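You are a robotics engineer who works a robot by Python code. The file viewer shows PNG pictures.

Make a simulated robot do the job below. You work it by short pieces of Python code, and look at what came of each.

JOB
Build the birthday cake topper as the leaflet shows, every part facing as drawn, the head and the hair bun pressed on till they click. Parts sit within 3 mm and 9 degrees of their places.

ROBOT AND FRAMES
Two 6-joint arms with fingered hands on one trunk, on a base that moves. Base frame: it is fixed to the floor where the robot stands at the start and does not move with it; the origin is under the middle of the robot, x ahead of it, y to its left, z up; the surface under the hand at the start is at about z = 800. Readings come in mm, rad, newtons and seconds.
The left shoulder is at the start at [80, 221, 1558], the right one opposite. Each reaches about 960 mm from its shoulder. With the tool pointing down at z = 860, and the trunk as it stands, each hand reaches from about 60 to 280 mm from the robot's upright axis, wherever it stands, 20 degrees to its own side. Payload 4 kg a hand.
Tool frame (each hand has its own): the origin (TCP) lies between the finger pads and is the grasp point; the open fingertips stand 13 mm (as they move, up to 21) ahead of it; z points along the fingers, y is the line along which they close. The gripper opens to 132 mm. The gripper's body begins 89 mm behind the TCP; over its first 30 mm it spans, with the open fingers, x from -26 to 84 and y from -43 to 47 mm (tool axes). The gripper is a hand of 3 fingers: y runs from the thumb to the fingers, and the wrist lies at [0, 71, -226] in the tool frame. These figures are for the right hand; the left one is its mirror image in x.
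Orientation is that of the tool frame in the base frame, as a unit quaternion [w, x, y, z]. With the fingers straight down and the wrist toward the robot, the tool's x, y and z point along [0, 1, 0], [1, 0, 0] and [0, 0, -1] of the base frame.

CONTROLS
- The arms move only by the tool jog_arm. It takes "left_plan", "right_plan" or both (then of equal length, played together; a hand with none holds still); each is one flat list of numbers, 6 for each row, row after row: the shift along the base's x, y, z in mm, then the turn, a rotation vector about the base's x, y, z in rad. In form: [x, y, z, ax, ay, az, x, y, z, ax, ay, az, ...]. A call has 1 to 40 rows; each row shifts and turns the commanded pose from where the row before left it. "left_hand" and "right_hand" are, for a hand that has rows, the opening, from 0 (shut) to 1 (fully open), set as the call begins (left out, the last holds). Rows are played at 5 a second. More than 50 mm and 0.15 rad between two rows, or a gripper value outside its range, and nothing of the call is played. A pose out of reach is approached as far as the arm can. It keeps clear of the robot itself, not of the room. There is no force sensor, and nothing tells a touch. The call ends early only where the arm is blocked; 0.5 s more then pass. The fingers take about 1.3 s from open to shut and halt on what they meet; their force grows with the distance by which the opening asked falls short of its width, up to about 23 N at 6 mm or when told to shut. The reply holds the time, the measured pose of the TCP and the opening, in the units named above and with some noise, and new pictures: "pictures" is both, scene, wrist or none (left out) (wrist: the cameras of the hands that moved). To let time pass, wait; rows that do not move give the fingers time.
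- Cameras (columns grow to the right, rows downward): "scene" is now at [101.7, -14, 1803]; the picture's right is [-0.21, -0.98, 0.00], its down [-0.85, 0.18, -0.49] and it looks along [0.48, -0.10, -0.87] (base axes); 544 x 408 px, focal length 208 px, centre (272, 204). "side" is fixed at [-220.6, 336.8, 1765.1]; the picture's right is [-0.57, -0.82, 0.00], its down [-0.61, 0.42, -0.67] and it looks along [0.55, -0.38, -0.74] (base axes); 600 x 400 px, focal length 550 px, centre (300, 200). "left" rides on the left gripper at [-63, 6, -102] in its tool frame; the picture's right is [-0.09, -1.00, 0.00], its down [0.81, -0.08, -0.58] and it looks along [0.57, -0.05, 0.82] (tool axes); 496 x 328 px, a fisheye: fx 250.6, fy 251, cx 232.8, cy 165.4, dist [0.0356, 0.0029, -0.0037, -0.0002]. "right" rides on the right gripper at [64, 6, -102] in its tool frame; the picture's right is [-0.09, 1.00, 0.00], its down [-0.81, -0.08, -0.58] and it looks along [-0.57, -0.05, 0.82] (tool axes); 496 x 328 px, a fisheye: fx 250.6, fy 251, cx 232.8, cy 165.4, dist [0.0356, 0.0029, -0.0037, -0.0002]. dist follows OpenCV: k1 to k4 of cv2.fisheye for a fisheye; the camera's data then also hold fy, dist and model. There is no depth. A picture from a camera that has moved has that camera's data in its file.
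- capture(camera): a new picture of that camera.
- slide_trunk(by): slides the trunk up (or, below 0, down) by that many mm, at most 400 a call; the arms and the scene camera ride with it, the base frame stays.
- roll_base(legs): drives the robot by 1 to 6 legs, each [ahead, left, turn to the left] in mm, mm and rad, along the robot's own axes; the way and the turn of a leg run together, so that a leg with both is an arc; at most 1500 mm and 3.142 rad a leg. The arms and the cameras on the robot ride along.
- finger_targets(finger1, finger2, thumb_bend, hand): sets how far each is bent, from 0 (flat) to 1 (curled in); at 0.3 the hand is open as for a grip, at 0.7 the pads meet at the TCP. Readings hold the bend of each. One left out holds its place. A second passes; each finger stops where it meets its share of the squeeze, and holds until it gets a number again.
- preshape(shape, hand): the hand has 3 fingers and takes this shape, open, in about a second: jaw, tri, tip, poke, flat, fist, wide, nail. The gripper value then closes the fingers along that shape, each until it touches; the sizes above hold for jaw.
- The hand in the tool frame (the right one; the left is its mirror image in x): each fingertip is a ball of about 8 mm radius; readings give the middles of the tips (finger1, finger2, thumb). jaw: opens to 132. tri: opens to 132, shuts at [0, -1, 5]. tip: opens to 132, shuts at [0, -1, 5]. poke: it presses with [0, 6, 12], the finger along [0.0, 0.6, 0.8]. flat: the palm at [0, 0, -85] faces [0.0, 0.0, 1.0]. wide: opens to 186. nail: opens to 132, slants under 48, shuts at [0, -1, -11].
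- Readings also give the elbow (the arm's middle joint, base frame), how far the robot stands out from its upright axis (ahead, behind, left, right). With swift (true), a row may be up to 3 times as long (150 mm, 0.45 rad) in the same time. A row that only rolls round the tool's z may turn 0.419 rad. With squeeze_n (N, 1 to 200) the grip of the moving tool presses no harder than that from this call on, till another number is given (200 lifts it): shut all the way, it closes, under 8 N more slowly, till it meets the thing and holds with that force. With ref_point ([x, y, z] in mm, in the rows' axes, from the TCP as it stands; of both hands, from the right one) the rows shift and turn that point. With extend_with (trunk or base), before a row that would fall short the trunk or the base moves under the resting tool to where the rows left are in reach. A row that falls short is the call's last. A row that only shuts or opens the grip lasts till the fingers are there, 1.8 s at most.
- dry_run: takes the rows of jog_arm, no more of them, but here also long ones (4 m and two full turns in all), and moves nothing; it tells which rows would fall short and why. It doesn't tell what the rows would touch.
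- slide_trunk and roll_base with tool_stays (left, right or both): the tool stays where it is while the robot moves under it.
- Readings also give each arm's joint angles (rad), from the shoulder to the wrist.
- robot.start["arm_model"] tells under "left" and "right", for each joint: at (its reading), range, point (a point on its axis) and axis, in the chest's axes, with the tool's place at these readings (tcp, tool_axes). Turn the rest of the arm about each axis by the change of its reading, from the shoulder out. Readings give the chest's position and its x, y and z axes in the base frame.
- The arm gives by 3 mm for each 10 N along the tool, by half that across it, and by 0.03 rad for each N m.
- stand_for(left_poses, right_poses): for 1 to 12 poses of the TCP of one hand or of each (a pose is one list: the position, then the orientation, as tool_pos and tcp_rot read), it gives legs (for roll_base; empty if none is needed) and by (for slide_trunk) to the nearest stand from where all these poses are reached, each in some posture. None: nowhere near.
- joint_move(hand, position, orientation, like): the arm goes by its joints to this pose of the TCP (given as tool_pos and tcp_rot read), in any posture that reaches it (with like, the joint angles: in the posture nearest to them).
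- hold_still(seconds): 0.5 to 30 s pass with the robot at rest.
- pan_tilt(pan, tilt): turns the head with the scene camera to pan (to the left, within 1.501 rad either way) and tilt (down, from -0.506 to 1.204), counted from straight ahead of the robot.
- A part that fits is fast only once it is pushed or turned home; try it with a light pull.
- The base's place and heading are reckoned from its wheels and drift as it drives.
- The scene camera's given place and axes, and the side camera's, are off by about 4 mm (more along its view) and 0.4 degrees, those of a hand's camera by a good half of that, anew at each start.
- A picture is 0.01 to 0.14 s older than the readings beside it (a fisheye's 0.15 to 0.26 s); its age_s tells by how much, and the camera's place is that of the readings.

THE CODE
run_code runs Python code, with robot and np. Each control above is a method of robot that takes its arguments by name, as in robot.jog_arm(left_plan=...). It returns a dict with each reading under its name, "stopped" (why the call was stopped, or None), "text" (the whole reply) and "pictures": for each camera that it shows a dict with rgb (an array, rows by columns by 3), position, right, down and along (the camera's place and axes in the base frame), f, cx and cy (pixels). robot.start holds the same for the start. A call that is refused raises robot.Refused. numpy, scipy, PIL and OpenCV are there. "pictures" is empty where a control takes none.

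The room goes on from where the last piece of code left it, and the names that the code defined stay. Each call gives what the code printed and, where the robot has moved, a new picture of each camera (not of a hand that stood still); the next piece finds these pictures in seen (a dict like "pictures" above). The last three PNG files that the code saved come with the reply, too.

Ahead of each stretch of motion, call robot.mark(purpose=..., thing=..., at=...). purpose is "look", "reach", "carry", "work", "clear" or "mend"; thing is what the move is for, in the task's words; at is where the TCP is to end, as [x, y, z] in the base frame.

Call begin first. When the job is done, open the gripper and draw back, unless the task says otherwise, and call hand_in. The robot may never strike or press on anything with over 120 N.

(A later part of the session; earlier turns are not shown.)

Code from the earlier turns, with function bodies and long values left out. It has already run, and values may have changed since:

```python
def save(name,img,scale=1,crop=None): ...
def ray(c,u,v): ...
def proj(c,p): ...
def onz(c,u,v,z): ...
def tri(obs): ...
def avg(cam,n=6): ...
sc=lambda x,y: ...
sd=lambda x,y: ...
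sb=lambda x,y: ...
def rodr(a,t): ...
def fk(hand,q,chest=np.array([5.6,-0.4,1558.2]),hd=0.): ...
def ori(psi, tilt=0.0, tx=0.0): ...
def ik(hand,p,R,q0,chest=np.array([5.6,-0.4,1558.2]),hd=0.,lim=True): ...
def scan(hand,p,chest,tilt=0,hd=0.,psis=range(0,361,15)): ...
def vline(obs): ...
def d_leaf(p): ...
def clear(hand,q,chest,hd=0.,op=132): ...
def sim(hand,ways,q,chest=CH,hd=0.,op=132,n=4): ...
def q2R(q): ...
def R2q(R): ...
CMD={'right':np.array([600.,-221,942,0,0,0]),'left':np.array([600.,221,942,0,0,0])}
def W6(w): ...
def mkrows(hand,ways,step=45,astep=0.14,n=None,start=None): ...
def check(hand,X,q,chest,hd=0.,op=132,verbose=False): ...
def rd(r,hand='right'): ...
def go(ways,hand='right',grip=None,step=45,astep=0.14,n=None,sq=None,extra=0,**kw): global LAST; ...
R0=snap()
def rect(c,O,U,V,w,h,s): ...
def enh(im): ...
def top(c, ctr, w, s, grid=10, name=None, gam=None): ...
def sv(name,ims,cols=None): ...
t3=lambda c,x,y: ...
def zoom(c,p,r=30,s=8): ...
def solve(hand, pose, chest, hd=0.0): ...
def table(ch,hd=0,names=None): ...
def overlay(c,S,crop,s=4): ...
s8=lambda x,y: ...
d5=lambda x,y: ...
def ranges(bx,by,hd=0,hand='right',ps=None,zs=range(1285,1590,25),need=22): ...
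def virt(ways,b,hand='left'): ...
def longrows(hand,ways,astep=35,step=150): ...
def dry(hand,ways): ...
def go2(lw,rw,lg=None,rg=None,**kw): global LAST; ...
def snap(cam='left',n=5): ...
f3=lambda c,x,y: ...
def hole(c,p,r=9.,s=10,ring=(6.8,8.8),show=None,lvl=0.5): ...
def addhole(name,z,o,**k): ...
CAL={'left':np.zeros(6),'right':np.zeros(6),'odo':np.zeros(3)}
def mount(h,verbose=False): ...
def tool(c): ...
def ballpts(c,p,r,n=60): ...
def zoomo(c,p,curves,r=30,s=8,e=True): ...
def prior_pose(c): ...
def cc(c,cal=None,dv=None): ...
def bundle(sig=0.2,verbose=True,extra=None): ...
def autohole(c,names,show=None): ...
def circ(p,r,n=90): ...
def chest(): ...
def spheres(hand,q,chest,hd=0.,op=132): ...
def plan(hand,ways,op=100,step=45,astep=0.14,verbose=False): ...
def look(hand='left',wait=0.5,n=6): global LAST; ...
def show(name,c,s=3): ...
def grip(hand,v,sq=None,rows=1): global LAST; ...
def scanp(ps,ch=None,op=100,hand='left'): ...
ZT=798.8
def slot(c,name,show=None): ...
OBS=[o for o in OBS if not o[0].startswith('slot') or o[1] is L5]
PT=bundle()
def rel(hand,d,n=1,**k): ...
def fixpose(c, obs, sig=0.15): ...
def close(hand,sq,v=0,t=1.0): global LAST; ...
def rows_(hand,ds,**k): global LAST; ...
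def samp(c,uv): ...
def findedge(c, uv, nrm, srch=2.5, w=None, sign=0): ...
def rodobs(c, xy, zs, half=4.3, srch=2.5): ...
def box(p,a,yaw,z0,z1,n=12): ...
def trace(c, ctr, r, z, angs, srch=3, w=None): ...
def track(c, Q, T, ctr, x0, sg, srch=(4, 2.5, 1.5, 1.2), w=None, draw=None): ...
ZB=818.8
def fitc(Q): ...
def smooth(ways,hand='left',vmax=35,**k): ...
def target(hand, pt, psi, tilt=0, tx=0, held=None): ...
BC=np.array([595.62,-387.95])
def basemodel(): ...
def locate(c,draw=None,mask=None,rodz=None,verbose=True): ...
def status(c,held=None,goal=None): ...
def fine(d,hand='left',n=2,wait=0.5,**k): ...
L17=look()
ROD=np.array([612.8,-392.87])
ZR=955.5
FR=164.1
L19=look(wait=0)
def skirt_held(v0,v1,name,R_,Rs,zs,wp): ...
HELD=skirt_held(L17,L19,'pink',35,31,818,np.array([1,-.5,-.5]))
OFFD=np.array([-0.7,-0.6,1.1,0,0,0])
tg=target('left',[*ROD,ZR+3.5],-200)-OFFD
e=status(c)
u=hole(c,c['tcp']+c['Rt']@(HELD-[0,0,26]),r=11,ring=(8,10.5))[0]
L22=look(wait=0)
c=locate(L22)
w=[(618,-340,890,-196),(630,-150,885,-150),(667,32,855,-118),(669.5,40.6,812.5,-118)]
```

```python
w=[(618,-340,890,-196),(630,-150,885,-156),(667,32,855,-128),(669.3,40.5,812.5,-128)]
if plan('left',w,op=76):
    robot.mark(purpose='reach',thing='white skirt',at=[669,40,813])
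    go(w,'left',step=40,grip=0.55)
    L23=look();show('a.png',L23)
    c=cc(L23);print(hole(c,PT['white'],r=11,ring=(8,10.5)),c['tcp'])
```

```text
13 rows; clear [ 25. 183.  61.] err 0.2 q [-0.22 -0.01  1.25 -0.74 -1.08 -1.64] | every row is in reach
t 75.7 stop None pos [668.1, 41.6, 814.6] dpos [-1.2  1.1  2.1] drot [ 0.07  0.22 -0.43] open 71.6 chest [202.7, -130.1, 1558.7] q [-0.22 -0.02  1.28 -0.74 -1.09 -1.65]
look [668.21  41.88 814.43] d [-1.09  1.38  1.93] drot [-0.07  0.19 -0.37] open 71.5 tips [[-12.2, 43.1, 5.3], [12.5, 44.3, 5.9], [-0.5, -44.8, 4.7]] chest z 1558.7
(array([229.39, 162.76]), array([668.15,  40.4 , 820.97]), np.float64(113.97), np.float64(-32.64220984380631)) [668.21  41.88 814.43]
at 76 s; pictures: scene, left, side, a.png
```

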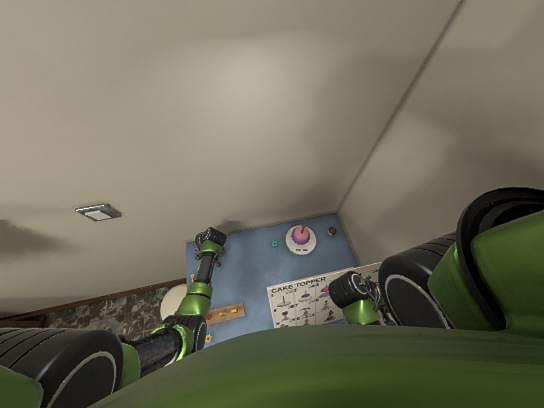

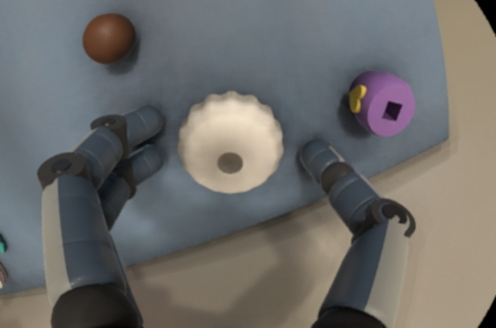

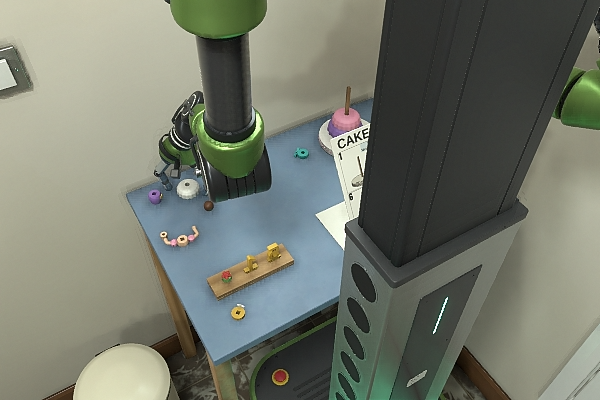

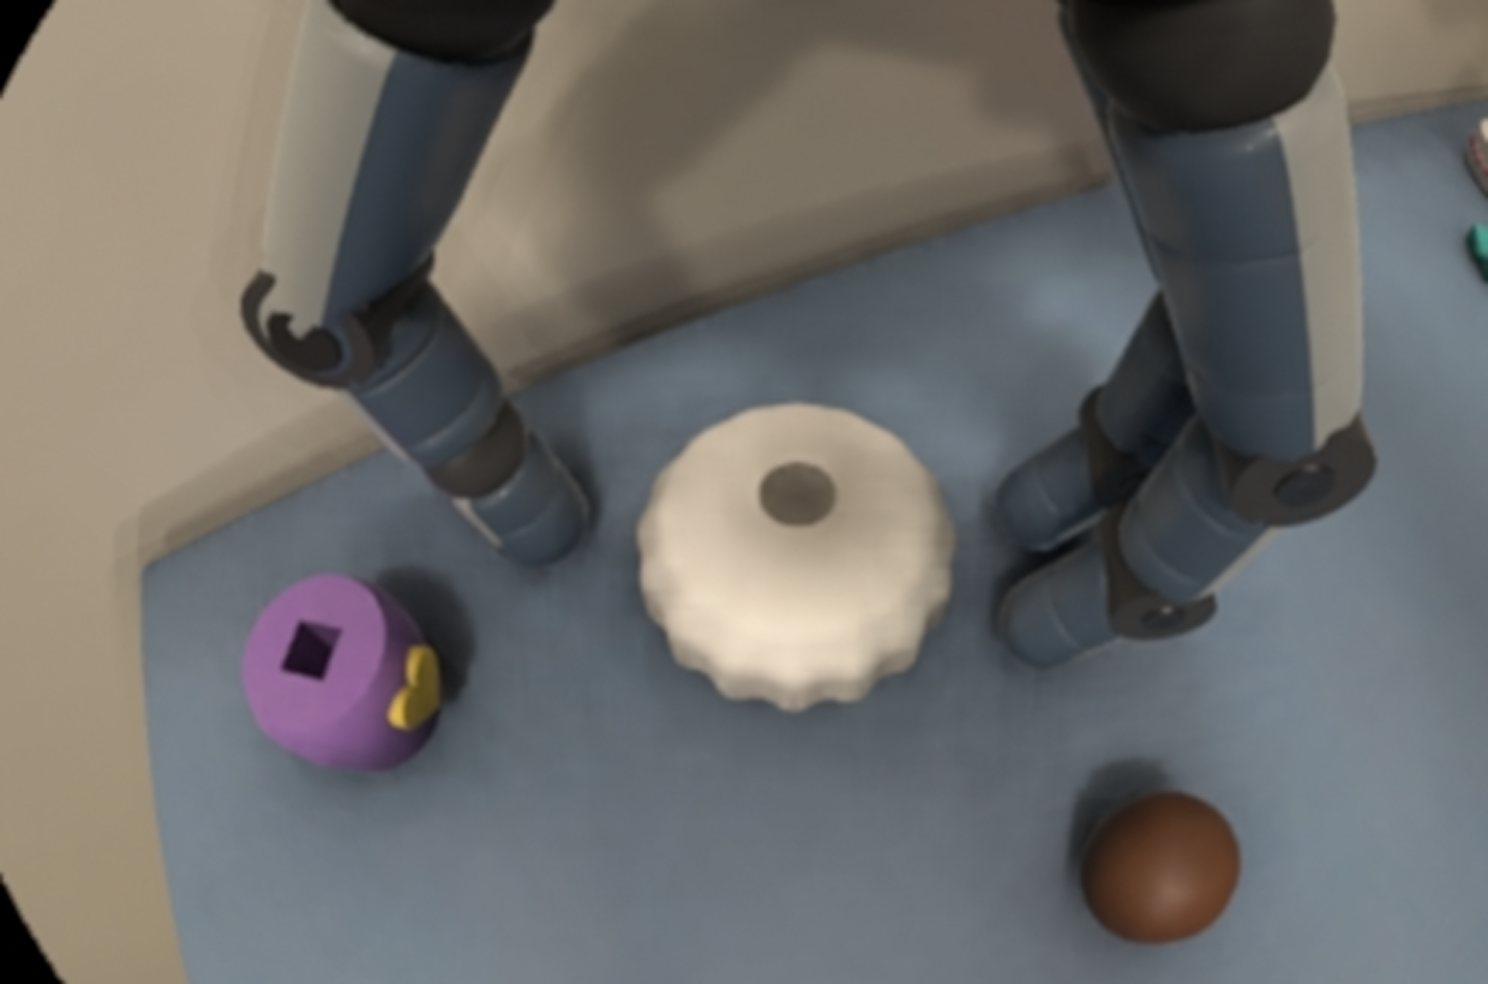

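```python
autohole(L23,['white','bodice']);autohole(L17,['pink']);autohole(L19,['teal'])
OBS.pop()
PT2=bundle(verbose=False);print({k:(PT2[k]-PT[k]).round(2).tolist() for k in PT},CAL,L23['dv'],L17['dv'])
close('left',20)
robot.mark(purpose='carry',thing='white skirt',at=[613,-393,888])
rows_('left',[(0,0,2),(0,0,4),(0,0,6)])
L24=look(wait=0)
HELD=skirt_held(L23,L24,'white',26,24,808,np.array([1,.6,-.3]))
```

```text
{'arms': [-0.44, 0.19, 0.38], 'bodice': [-0.6, 0.38, 0.53], 'bun': [-0.33, 0.27, 0.38], 'crown': [-0.43, -0.06, 0.42], 'hand': [-0.45, 0.24, 0.38], 'pink': [-0.11, 0.34, 0.34], 'purple': [-0.13, 0.22, 0.28], 'slot1': [0.09, 0.26, 0.33], 'slot2': [0.12, 0.26, 0.33], 'teal': [-0.01, 0.33, 0.34], 'white': [-0.33, 0.35, 0.43]} {'left': array([ 0.07, -1.04, -3.05, -0.17,  0.16, -0.07]), 'right': array([ 0.28,  0.9 , -0.84, -0.17,  0.01,  0.01]), 'odo': array([-0.92,  0.44,  0.04])} [ 0.6  -0.59 -0.08 -0.   -0.01 -0.02] [-0.51  0.11 -0.2   0.    0.01 -0.  ]
t 77.2 stop None pos [668.5, 40.1, 813.9] dpos [-0.8 -0.4  1.4] drot [-0.14  0.29 -0.54] open 51.5 chest [202.4, -130.5, 1558.7] q [-0.22 -0.03  1.28 -0.74 -1.09 -1.65]
[[-12.1, 35.0, 5.0], [12.1, 35.5, 4.6], [-0.6, -33.5, 4.9]] [0.54, 0.53, 0.55]
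   78.2 47.6 [[-11.9, 32.5, 5.3], [11.4, 33.9, 5.6], [0.0, -29.6, 2.9]] [668.7, 40.3, 814.0]
   78.7 47.6 [[-11.9, 32.5, 5.3], [11.4, 33.9, 5.6], [0.0, -29.6, 2.9]] [668.7, 40.3, 814.0]
t 80.0 stop None pos [668.3, 40.5, 825.5] dpos [-1.  0.  1.] drot [ 0.04  0.11 -0.43] open 47.3 chest [203.0, -130.1, 1558.7] q [-0.22 -0.04  1.34 -0.73 -1.12 -1.68]
look [668.22  41.43 825.85] d [-1.08  0.93  1.35] drot [ 0.1   0.16 -0.46] open 47.3 tips [[-11.9, 32.5, 5.3], [11.4, 33.9, 5.6], [0.0, -29.6, 2.9]] chest z 1558.7
track [ 0.01  0.02  0.06  0.01 -0.13  0.06] sd [0.07 0.06 0.14 0.19 0.22 0.2 ] n 100 / 103 mad px 0.026
track [-1.49 -2.12  0.73  1.11 -0.91  0.61] sd [0.1  0.08 0.19 0.28 0.28 0.25] n 98 / 103 mad px 0.103
held [ 1.1   3.87 14.9 ] turn [ 1.1  -0.77  0.55]
at 80 s; pictures: scene, left, side, a.png
```

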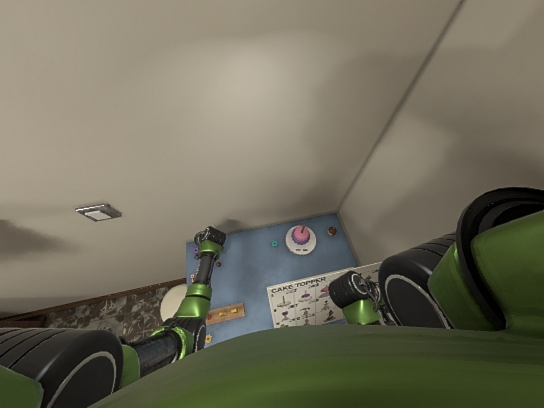

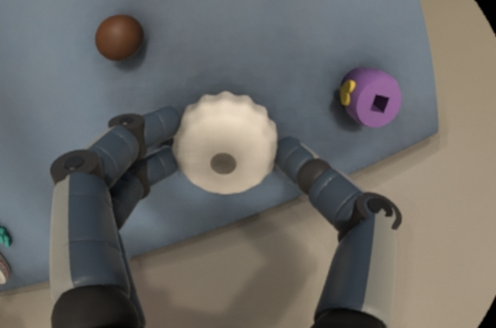

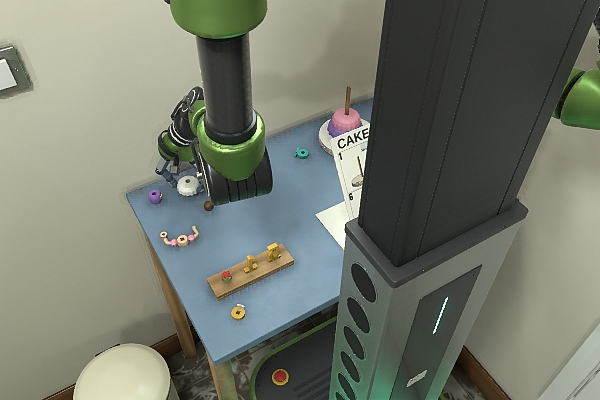

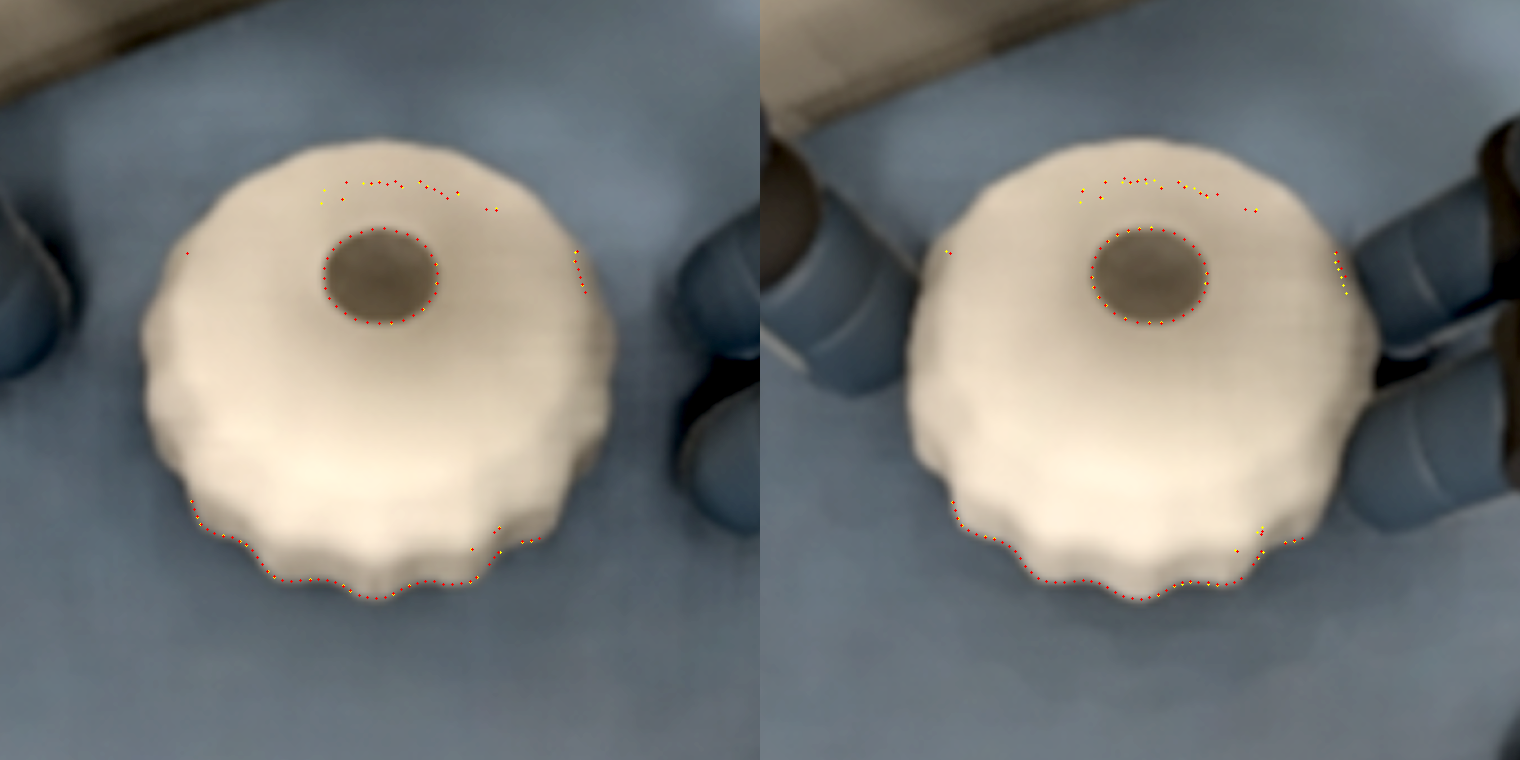

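```python
PT=PT2;BC=BC+[0.1,0.26];ROD=ROD+[0.2,0.24];ZB+=0.33;ZR+=0.33;ZT+=0.35
HELD=skirt_held(L23,L24,'white',26,25,813.5,np.array([1,.6,-.3]))
tg=target('left',[*ROD,ZR+3.5],-200)-OFFD
w=[(660,25,875,-130),(620,-150,960,-165),(612,-350,992,-196),tg+W6((0,0,14)),tg]
if plan('left',w,op=50,step=40):
    go(w,'left',step=40)
    L25=look(wait=0.5);c=locate(L25);e=status(c);u0=hole(c,c['tcp']+c['Rt']@(HELD-[0,0,22]),r=11,ring=(8,10.5))[0]
    c2=cc(L24);print(u0,hole(c2,c2['tcp']+c2['Rt']@(HELD-[0,0,22]),r=11,ring=(8,10.5))[0]);show('b.png',L25)
```

```text
track [ 0.01  0.01  0.    0.02 -0.03  0.01] sd [0.07 0.05 0.1  0.17 0.17 0.23] n 134 / 134 mad px 0.015
track [-1.45 -2.08  0.76  1.16 -1.05  0.65] sd [0.08 0.06 0.11 0.2  0.2  0.25] n 134 / 134 mad px 0.091
held [ 0.8   3.81 14.46] turn [ 1.14 -1.02  0.64]
13 rows; clear [ 25. 183.  83.] err 0.1 q [-0.99  0.39  1.2  -0.49 -1.08 -2.32] | every row is in reach
t 83.2 stop None pos [614.6, -393.0, 975.2] dpos [-2.95 -0.41  2.51] drot [ 0.12  0.23 -0.36] open 47.2 chest [202.0, -131.8, 1558.3] q [-1.    0.38  1.24 -0.49 -1.1  -2.33]
look [ 615.24 -394.17  974.94] d [-2.31 -1.58  2.25] drot [ 0.07  0.18 -0.3 ] open 47.2 tips [[-12.2, 31.5, 4.3], [12.2, 33.0, 4.4], [0.2, -29.8, 3.3]] chest z 1558.3
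locate [-0.1   0.9   0.35  0.02  0.01  0.02] sd [0.32 0.35 0.23] n 102 mad 0.067 tcp [ 615.15 -393.24  975.27]
held point [ 611.25 -392.64  960.82] minus goal [-1.75 -0.01  4.99]
[225.3  163.96] [222.87 163.41]
at 84 s; pictures: scene, left, side, a.png, b.png
```

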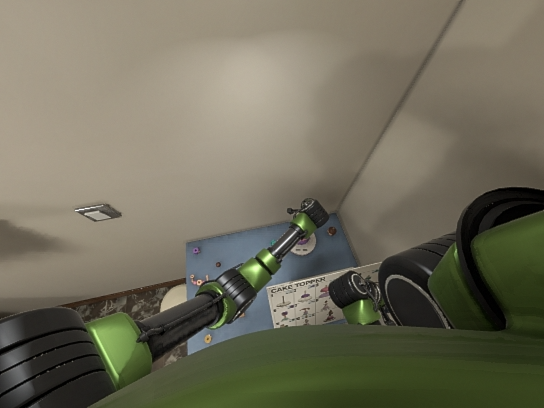

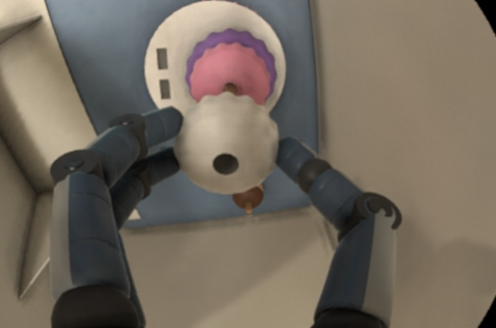

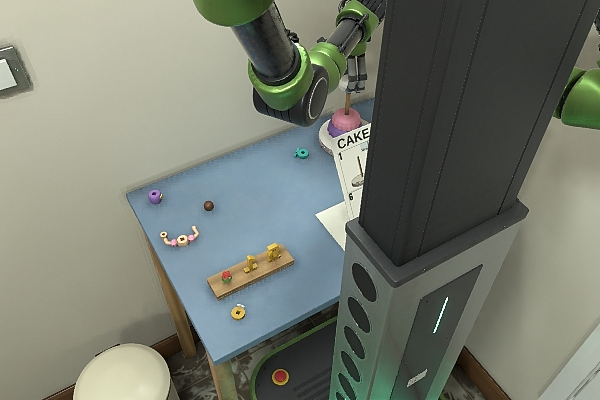

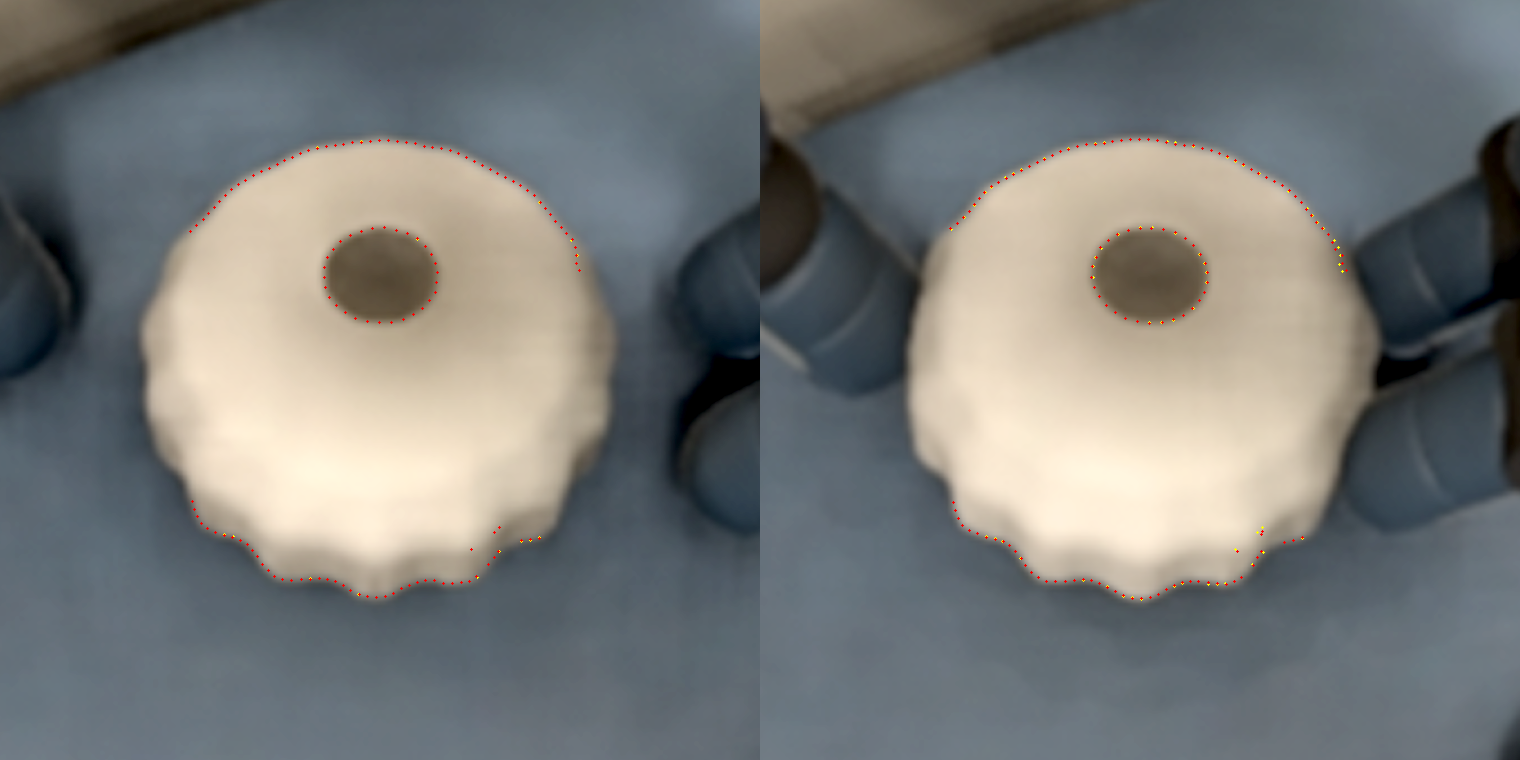

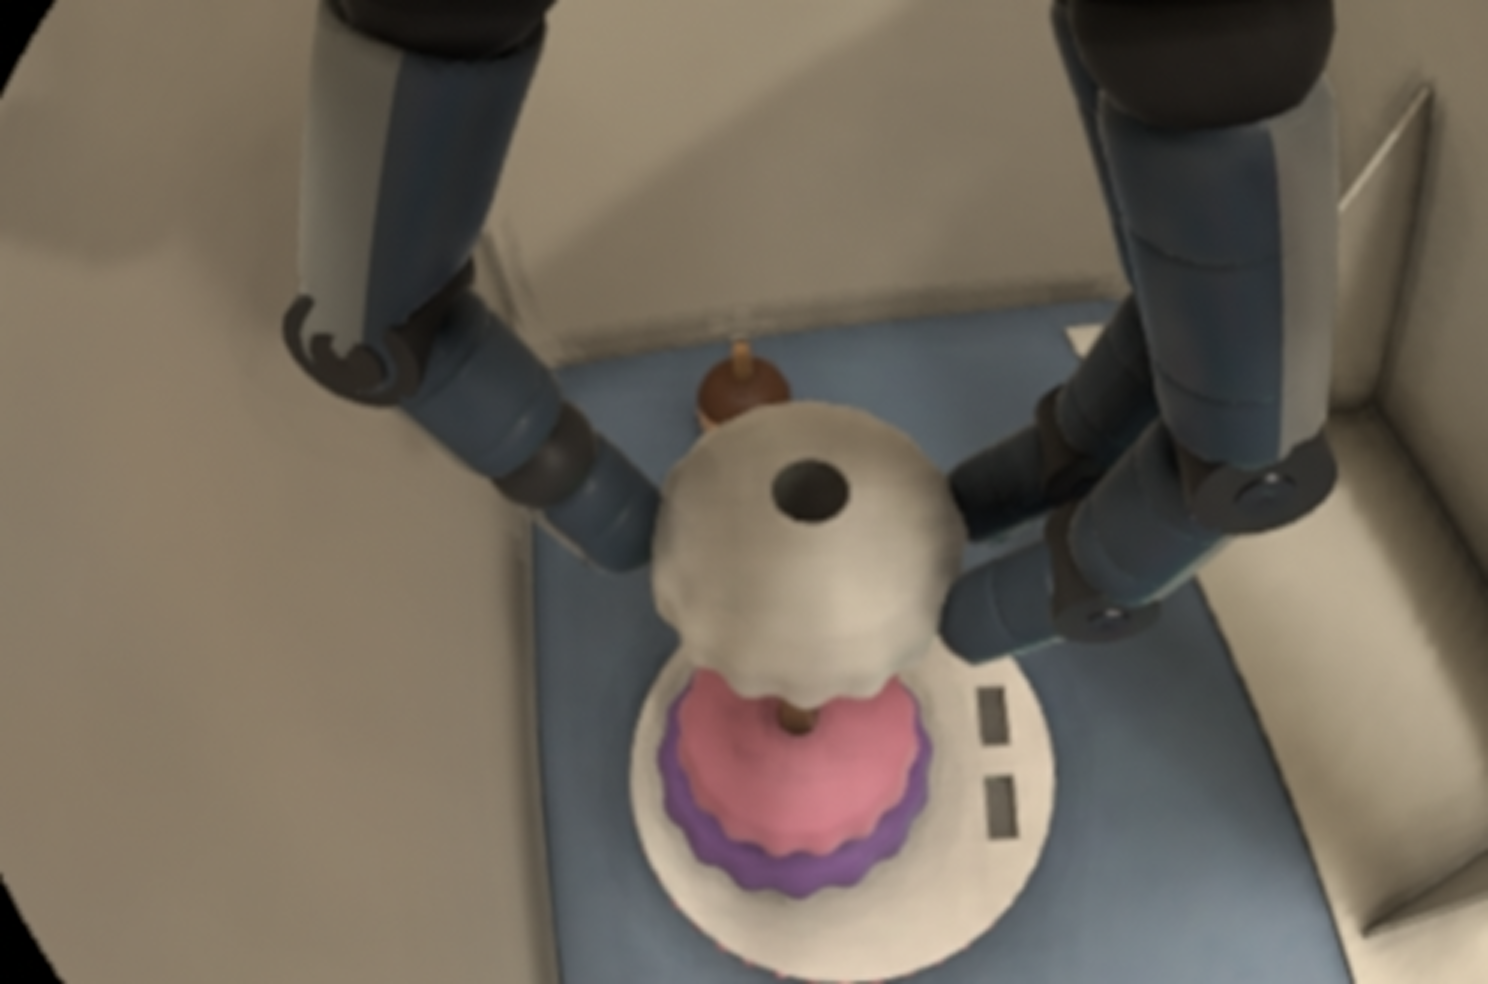

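```python
wpw=np.array([1,1,1.])
HELD=skirt_held(L23,L25,'white',26,25,813.5,None);e=status(cc(L25))
c=fine((-e[0],-e[1],-3.5),n=2);HELD=skirt_held(L23,c['raw'],'white',26,25,813.5,None);e=status(c)
```

```text
track [-0.01  0.01  0.02  0.02 -0.01  0.03] sd [0.07 0.05 0.1  0.17 0.17 0.23] n 134 / 134 mad px 0.011
track [-0.94 -1.49  0.95  0.46 -0.43  0.82] sd [0.09 0.08 0.14 0.23 0.22 0.36] n 127 / 134 mad px 0.171
held [ 0.85  3.03 14.29] turn [ 0.44 -0.42  0.8 ]
held point [ 611.96 -392.96  960.99] minus goal [-1.04 -0.33  5.16]
t 85.2 stop None pos [617.2, -393.1, 969.7] dpos [-1.39 -0.85  0.51] drot [ 0.03  0.16 -0.36] open 47.2 chest [201.9, -131.9, 1558.3] q [-0.99  0.38  1.22 -0.49 -1.09 -2.32]
look [ 617.58 -392.24  970.71] d [-1.01  0.02  1.52] drot [ 0.12  0.21 -0.19] open 47.2 tips [[-12.2, 31.5, 4.3], [12.2, 33.0, 4.4], [0.2, -29.8, 3.3]] chest z 1558.3
locate [ 0.04  0.36  0.77  0.01 -0.   -0.01] sd [0.31 0.32 0.24] n 108 mad 0.078 tcp [ 617.61 -391.86  971.47]
track [-0.01  0.01  0.02  0.02 -0.01  0.03] sd [0.07 0.05 0.1  0.17 0.17 0.23] n 134 / 134 mad px 0.011
track [-0.94 -1.54  0.92  0.37 -0.41  0.89] sd [0.1  0.08 0.14 0.23 0.22 0.36] n 127 / 134 mad px 0.166
held [ 0.88  3.07 14.31] turn [ 0.35 -0.4   0.86]
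held point [ 614.38 -391.59  957.17] minus goal [1.38 1.04 1.34]
at 86 s; pictures: scene, left, side, a.png
```

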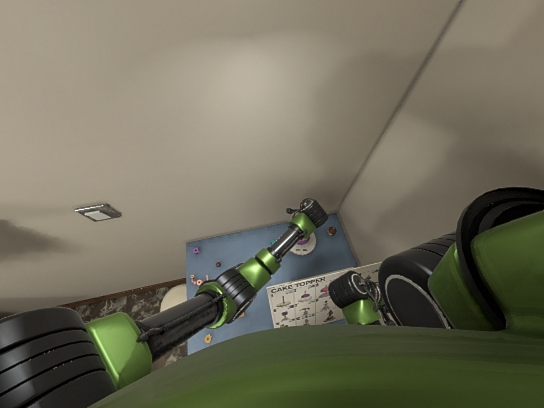

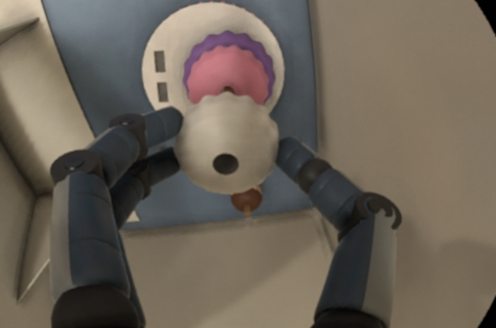

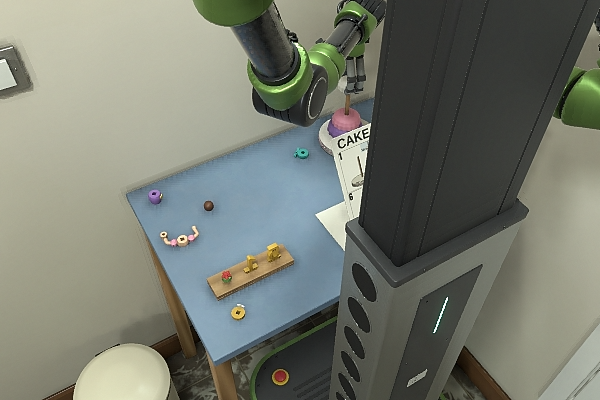

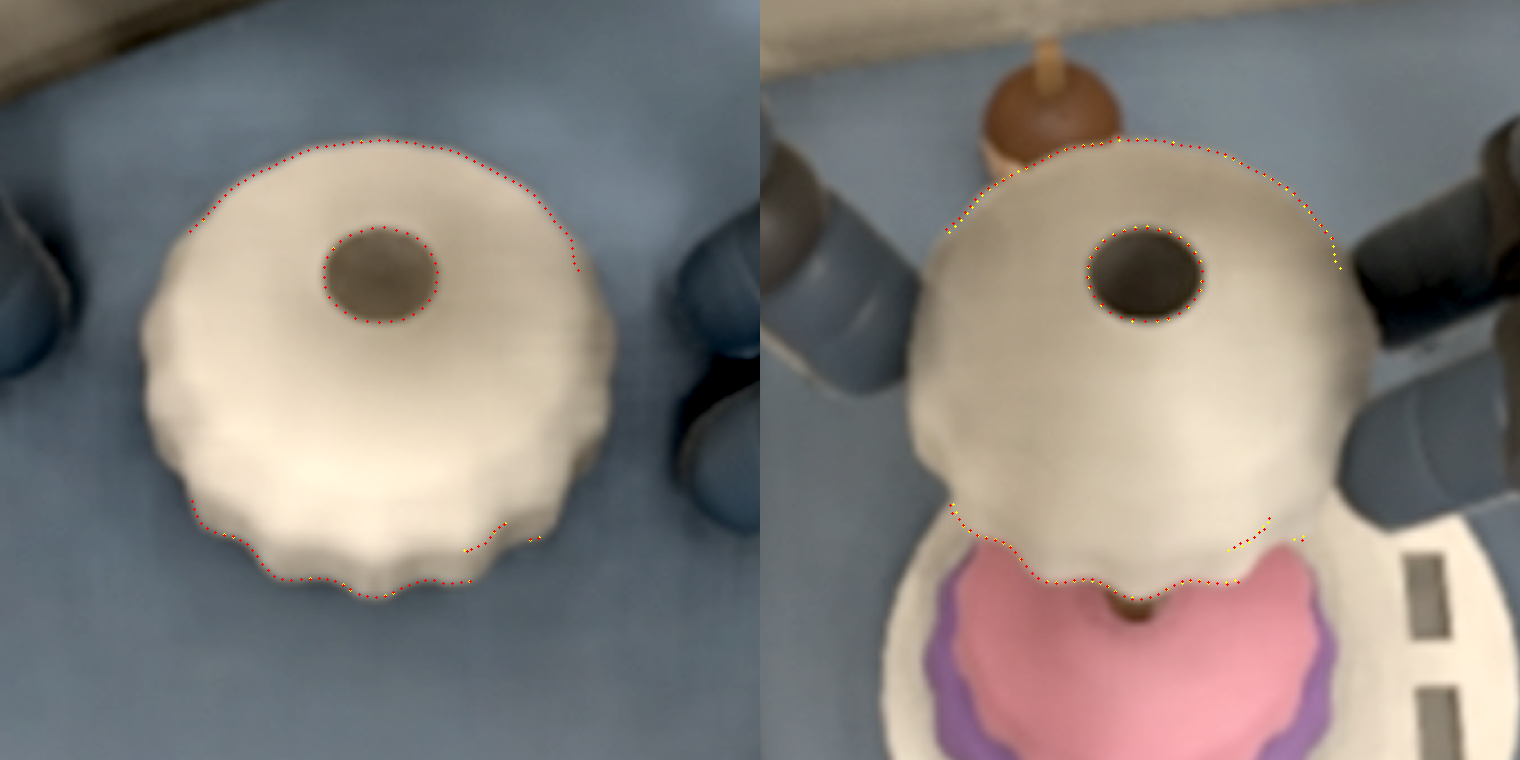

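```python
c=fine((-1.35,-0.55,-8),n=4);H2=skirt_held(L23,c['raw'],'white',26,25,813.5,None);e=status(c,H2)
if e[2]<-4.5 and abs(H2[2]-HELD[2])<0.8:
    zt=ZB+28+26.1+HELD[2]
    c=fine((0,0,zt-1.0-CMD['left'][2]),n=7);status(c)
    show('b.png',c)
```

```text
t 87.0 stop None pos [616.2, -393.3, 962.6] dpos [-1.04 -0.5   1.41] drot [ 0.09  0.07 -0.2 ] open 47.2 chest [201.9, -131.9, 1558.3] q [-0.99  0.38  1.19 -0.5  -1.07 -2.31]
look [ 616.63 -393.3   962.31] d [-0.6  -0.5   1.12] drot [ 0.04  0.24 -0.21] open 47.2 tips [[-12.2, 31.5, 4.3], [12.2, 33.0, 4.4], [0.2, -29.8, 3.3]] chest z 1558.3
locate [ 0.47  0.38  0.7   0.01 -0.02  0.01] sd [0.32 0.31 0.22] n 104 mad 0.081 tcp [ 617.14 -392.91  962.99]
track [-0.01  0.01  0.02  0.02 -0.01  0.03] sd [0.07 0.05 0.1  0.17 0.17 0.23] n 134 / 134 mad px 0.011
track [-0.9  -1.5   0.9   0.47 -0.49  0.96] sd [0.1  0.08 0.14 0.23 0.25 0.35] n 125 / 134 mad px 0.182
held [ 0.89  3.01 14.33] turn [ 0.45 -0.49  0.93]
held point [ 613.96 -392.69  948.67] minus goal [ 0.96 -0.06 -7.16]
t 89.3 stop None pos [616.6, -393.3, 888.3] dpos [-0.64 -0.5   1.76] drot [ 0.03  0.16 -0.36] open 47.2 chest [202.1, -132.1, 1558.3] q [-0.99  0.45  0.87 -0.59 -0.85 -2.14]
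look [ 616.35 -393.13  888.12] d [-0.89 -0.33  1.58] drot [-0.01  0.11 -0.31] open 47.2 tips [[-12.2, 31.5, 4.3], [12.2, 33.0, 4.4], [0.2, -29.8, 3.3]] chest z 1558.3
locate [-0.18  0.44  0.38  0.03  0.    0.01] sd [0.23 0.26 0.16] n 81 mad 0.099 tcp [ 616.18 -392.64  888.47]
held point [ 612.98 -392.39  874.16] minus goal [ -0.02   0.24 -81.67]
at 90 s; pictures: scene, left, side, a.png, b.png
```

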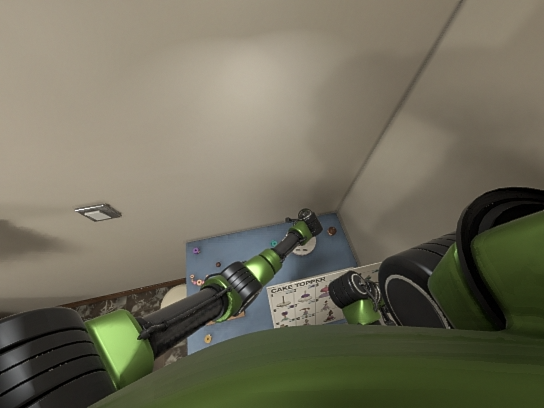

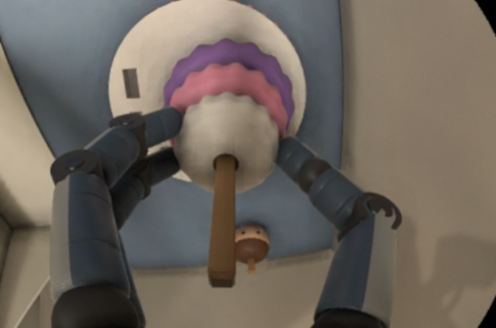

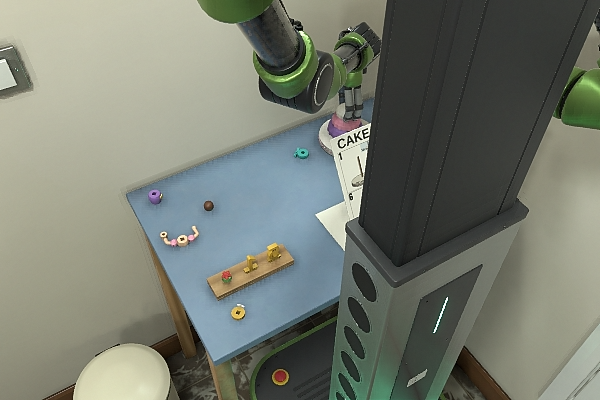

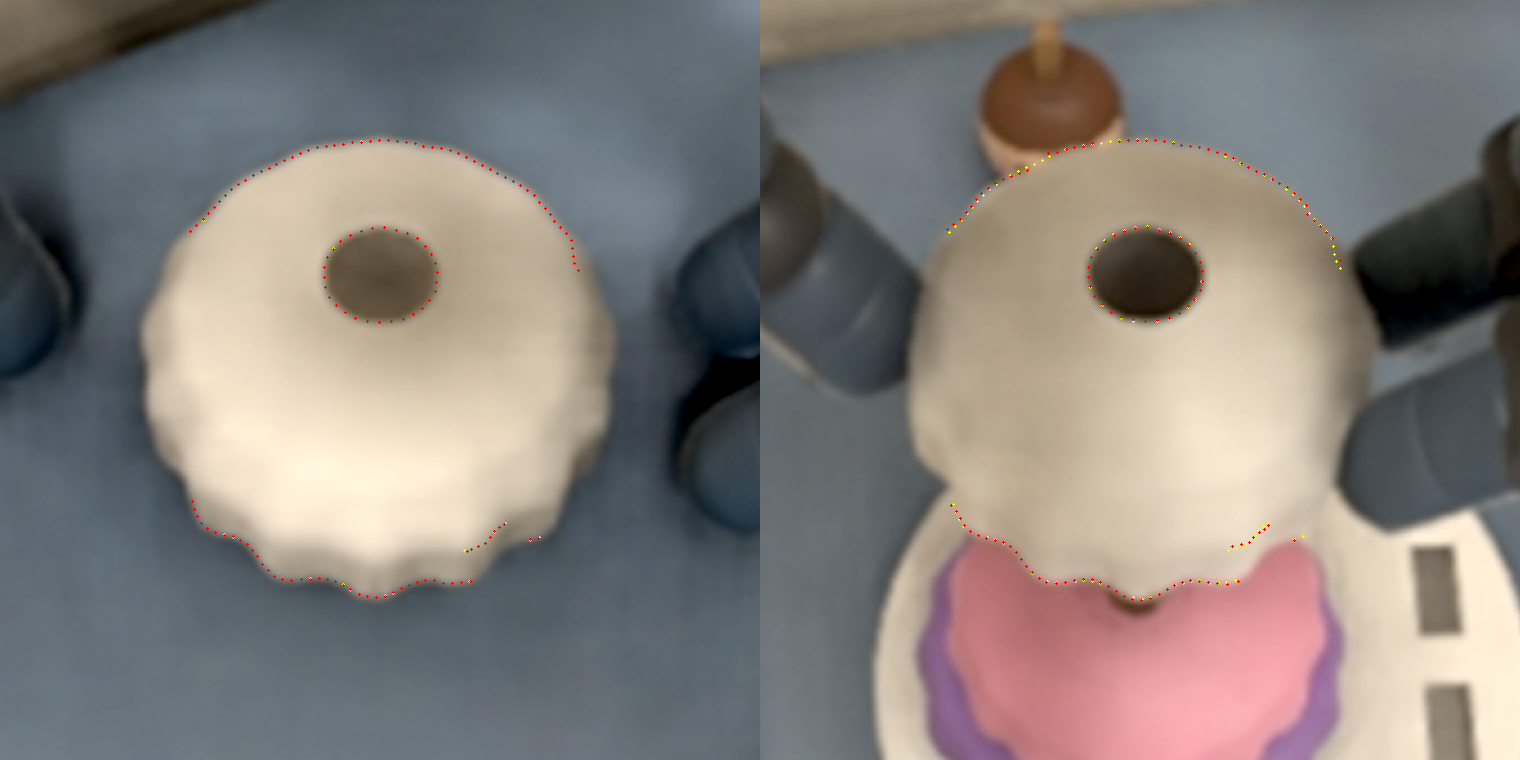

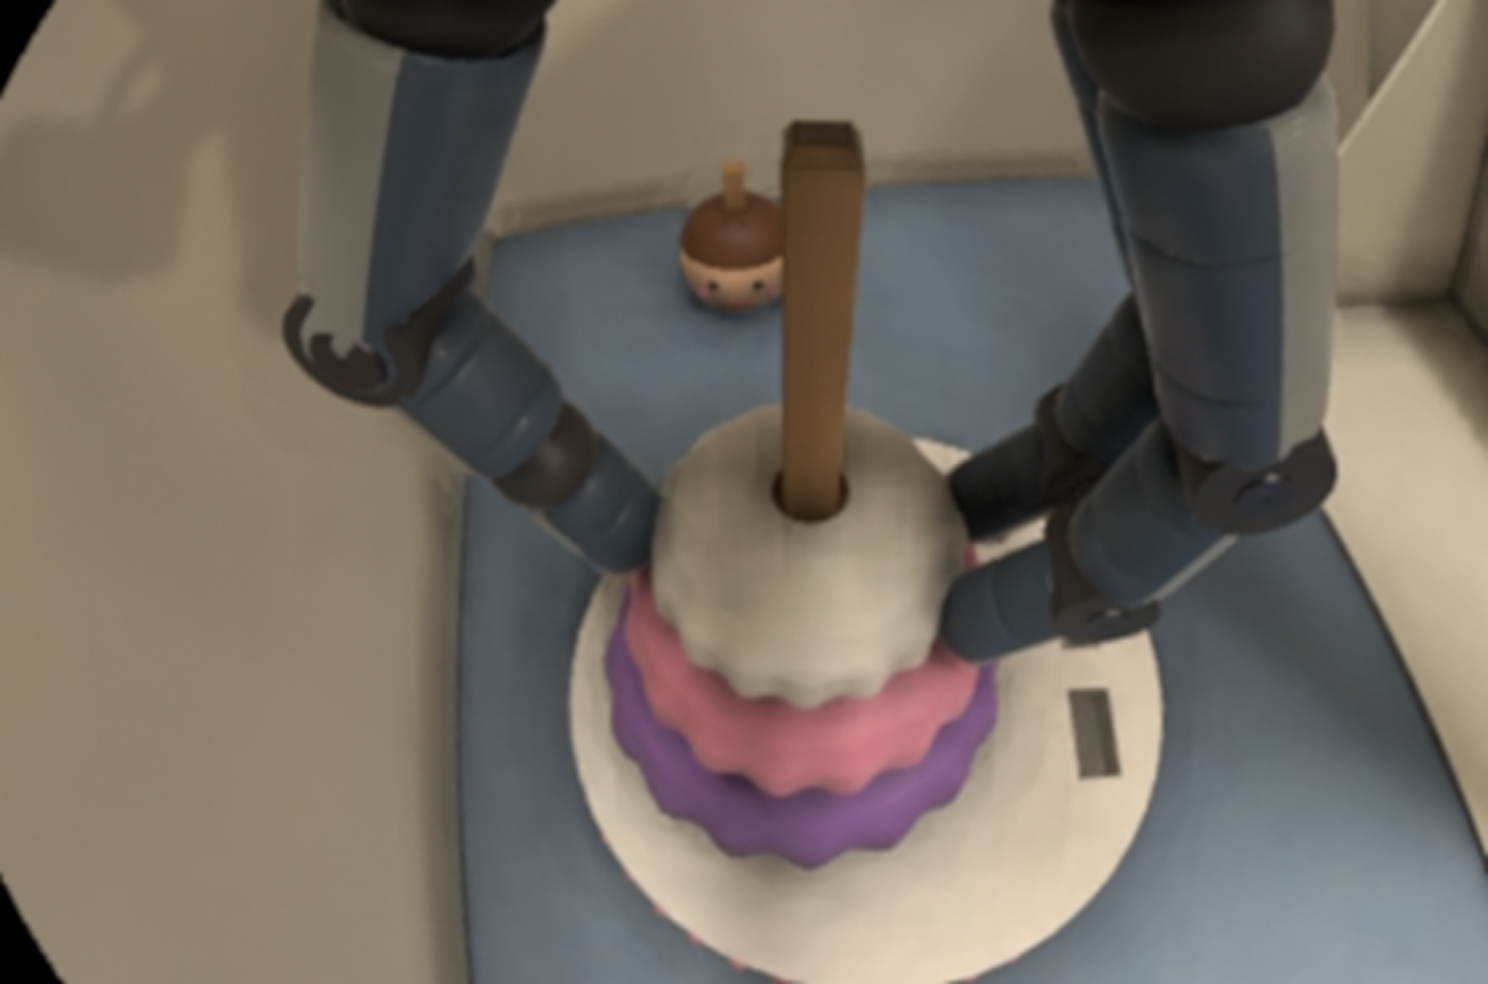

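```python
robot.mark(purpose='clear',thing='white skirt',at=[617,-393,888])
grip('left',0.47,rows=1)
L27=look(wait=0);c=locate(L27)
sv('a.png',[zoomo(c,[*ROD,925],[(proj(c,box(ROD,4,FR,895,ZR-2.5,30)),(255,0,0)),(proj(c,box(ROD,3,FR,ZR,ZR,30)),(0,255,0)),(proj(c,circ([*ROD,ZB+76.3],6)),(255,255,0))],r=95,s=5)[::-1,::-1],top(cc(R0),PT['teal'],60,16)])
for z in (1557,1500,1470,1440):
    print(z);scanp([(614,-257,814,-222),(614,-257,814,-217),(613,-393,910,-91),(613,-393,975,-91),(614,-257,814,-70),(613,-393,910,59),(613,-393,975,59)],(203,-131,z),op=30)
```

```text
t 91.0 stop None pos [616.3, -393.1, 888.2] dpos [-0.94 -0.3   1.66] drot [ 0.19  0.13 -0.2 ] open 62.0 chest [201.9, -131.9, 1558.3] q [-0.99  0.44  0.87 -0.59 -0.85 -2.14]
[[-11.6, 38.6, 5.1], [11.6, 39.8, 4.5], [0.1, -40.5, 4.2]] [0.51, 0.51, 0.51]
look [ 616.33 -392.98  888.15] d [-0.91 -0.18  1.61] drot [ 0.12  0.13 -0.22] open 62.0 tips [[-11.6, 38.6, 5.1], [11.6, 39.8, 4.5], [0.1, -40.5, 4.2]] chest z 1558.3
locate [-0.18  0.21  0.38  0.   -0.   -0.  ] sd [0.23 0.23 0.15] n 88 mad 0.097 tcp [ 616.15 -392.77  888.53]
1557
(614, -257, 814, -222) err 0 margin 0.04 6 [ 48. 308.  62.] [-0.77  0.14  1.08 -0.12 -0.53 -2.96]
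(614, -257, 814, -217) err 0 margin 0.23 6 [ 45. 313.  59.] [-0.78  0.14  1.08 -0.24 -0.55 -2.77]
(613, -393, 910, -91) err 43 margin 0.05 3 [ 68. 133. 121.] [-0.98  0.79  0.4  -0.33 -1.79 -0.51]
(613, -393, 975, -91) err 8 margin -0.05 3 [ 51. 107. 141.] [-0.98  0.91  0.3  -0.34 -1.82 -0.52]
(614, -257, 814, -70) err 26 margin 0.05 3 [ 43. 257. 112.] [-0.8   0.61  0.4  -0.22 -1.67 -0.3 ]
(613, -393, 910, 59) err 0 margin 0.43 3 [ 18. 156. 113.] [-0.8   0.54  0.78  0.72 -1.18  1.65]
(613, -393, 975, 59) err 0 margin 0.65 5 [ 18. 156. 109.] [-0.8   0.48  1.08  0.68 -1.36  1.81]
1500
(614, -257, 814, -222) err 0 margin 0.01 6 [ 48. 308.  56.] [-0.76  0.07  1.34 -0.09 -0.72 -2.99]
(614, -257, 814, -217) err 0 margin 0.16 6 [ 44. 313.  53.] [-0.78  0.08  1.34 -0.19 -0.74 -2.84]
(613, -393, 910, -91) err 17 margin -0.1 3 [ 53. 110. 140.] [-0.98  0.93  0.25 -0.34 -1.78 -0.51]
(613, -393, 975, -91) err 0 margin -0.06 5 [ 47. 102. 123.] [-0.98  0.81  0.68 -0.39 -2.07 -0.63]
(614, -257, 814, -70) err 0 margin 0.16 5 [ 30. 243.  64.] [-0.8   0.56  0.62 -0.23 -1.84 -0.34]
(613, -393, 910, 59) err 0 margin 0.67 5 [ 18. 156.  63.] [-0.8   0.48  1.05  0.68 -1.34  1.8 ]
(613, -393, 975, 59) err 0 margin 0.52 5 [ 18. 156.  66.] [-0.8   0.47  1.25  0.66 -1.49  1.92]
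1470
(614, -257, 814, -222) err 0 margin -0.0 6 [ 48. 308.  57.] [-0.76  0.06  1.45 -0.08 -0.82 -3.01]
(614, -257, 814, -217) err 0 margin 0.13 6 [ 44. 313.  53.] [-0.78  0.06  1.45 -0.17 -0.83 -2.87]
(613, -393, 910, -91) err 0 margin -0.33 3 [ 47. 102. 146.] [-0.98  1.08  0.02 -0.34 -1.71 -0.48]
(613, -393, 975, -91) err 0 margin -0.16 5 [ 47. 102.  93.] [-0.98  0.78  0.81 -0.41 -2.17 -0.68]
(614, -257, 814, -70) err 0 margin 0.02 5 [ 30. 243.  38.] [-0.8   0.49  0.83 -0.24 -1.98 -0.38]
(613, -393, 910, 59) err 0 margin 0.6 5 [ 18. 156.  43.] [-0.8   0.47  1.15  0.67 -1.41  1.86]
(613, -393, 975, 59) err 0 margin 0.45 5 [ 18. 156.  48.] [-0.8   0.48  1.33  0.66 -1.56  1.97]
1440
(614, -257, 814, -222) err 0 margin -0.01 6 [ 48. 308.  59.] [-0.76  0.04  1.55 -0.08 -0.91 -3.02]
(614, -257, 814, -217) err 0 margin 0.11 6 [ 44. 313.  56.] [-0.78  0.05  1.55 -0.16 -0.92 -2.89]
(613, -393, 910, -91) err 0 margin -0.05 5 [ 47. 102.  70.] [-0.98  0.81  0.65 -0.38 -2.05 -0.62]
(613, -393, 975, -91) err 0 margin -0.25 5 [ 47. 102.  68.] [-0.98  0.78  0.9  -0.44 -2.26 -0.73]
(614, -257, 814, -70) err 0 margin -0.09 5 [ 30. 243.  25.] [-0.8   0.46  0.98 -0.26 -2.09 -0.41]
(613, -393, 910, 59) err 0 margin 0.53 5 [ 18. 156.  30.] [-0.8   0.47  1.24  0.66 -1.48  1.91]
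(613, -393, 975, 59) err 0 margin 0.39 5 [ 18. 156.  35.] [-0.8   0.49  1.39  0.66 -1.62  2.02]
at 91 s; pictures: scene, left, side, a.png
```

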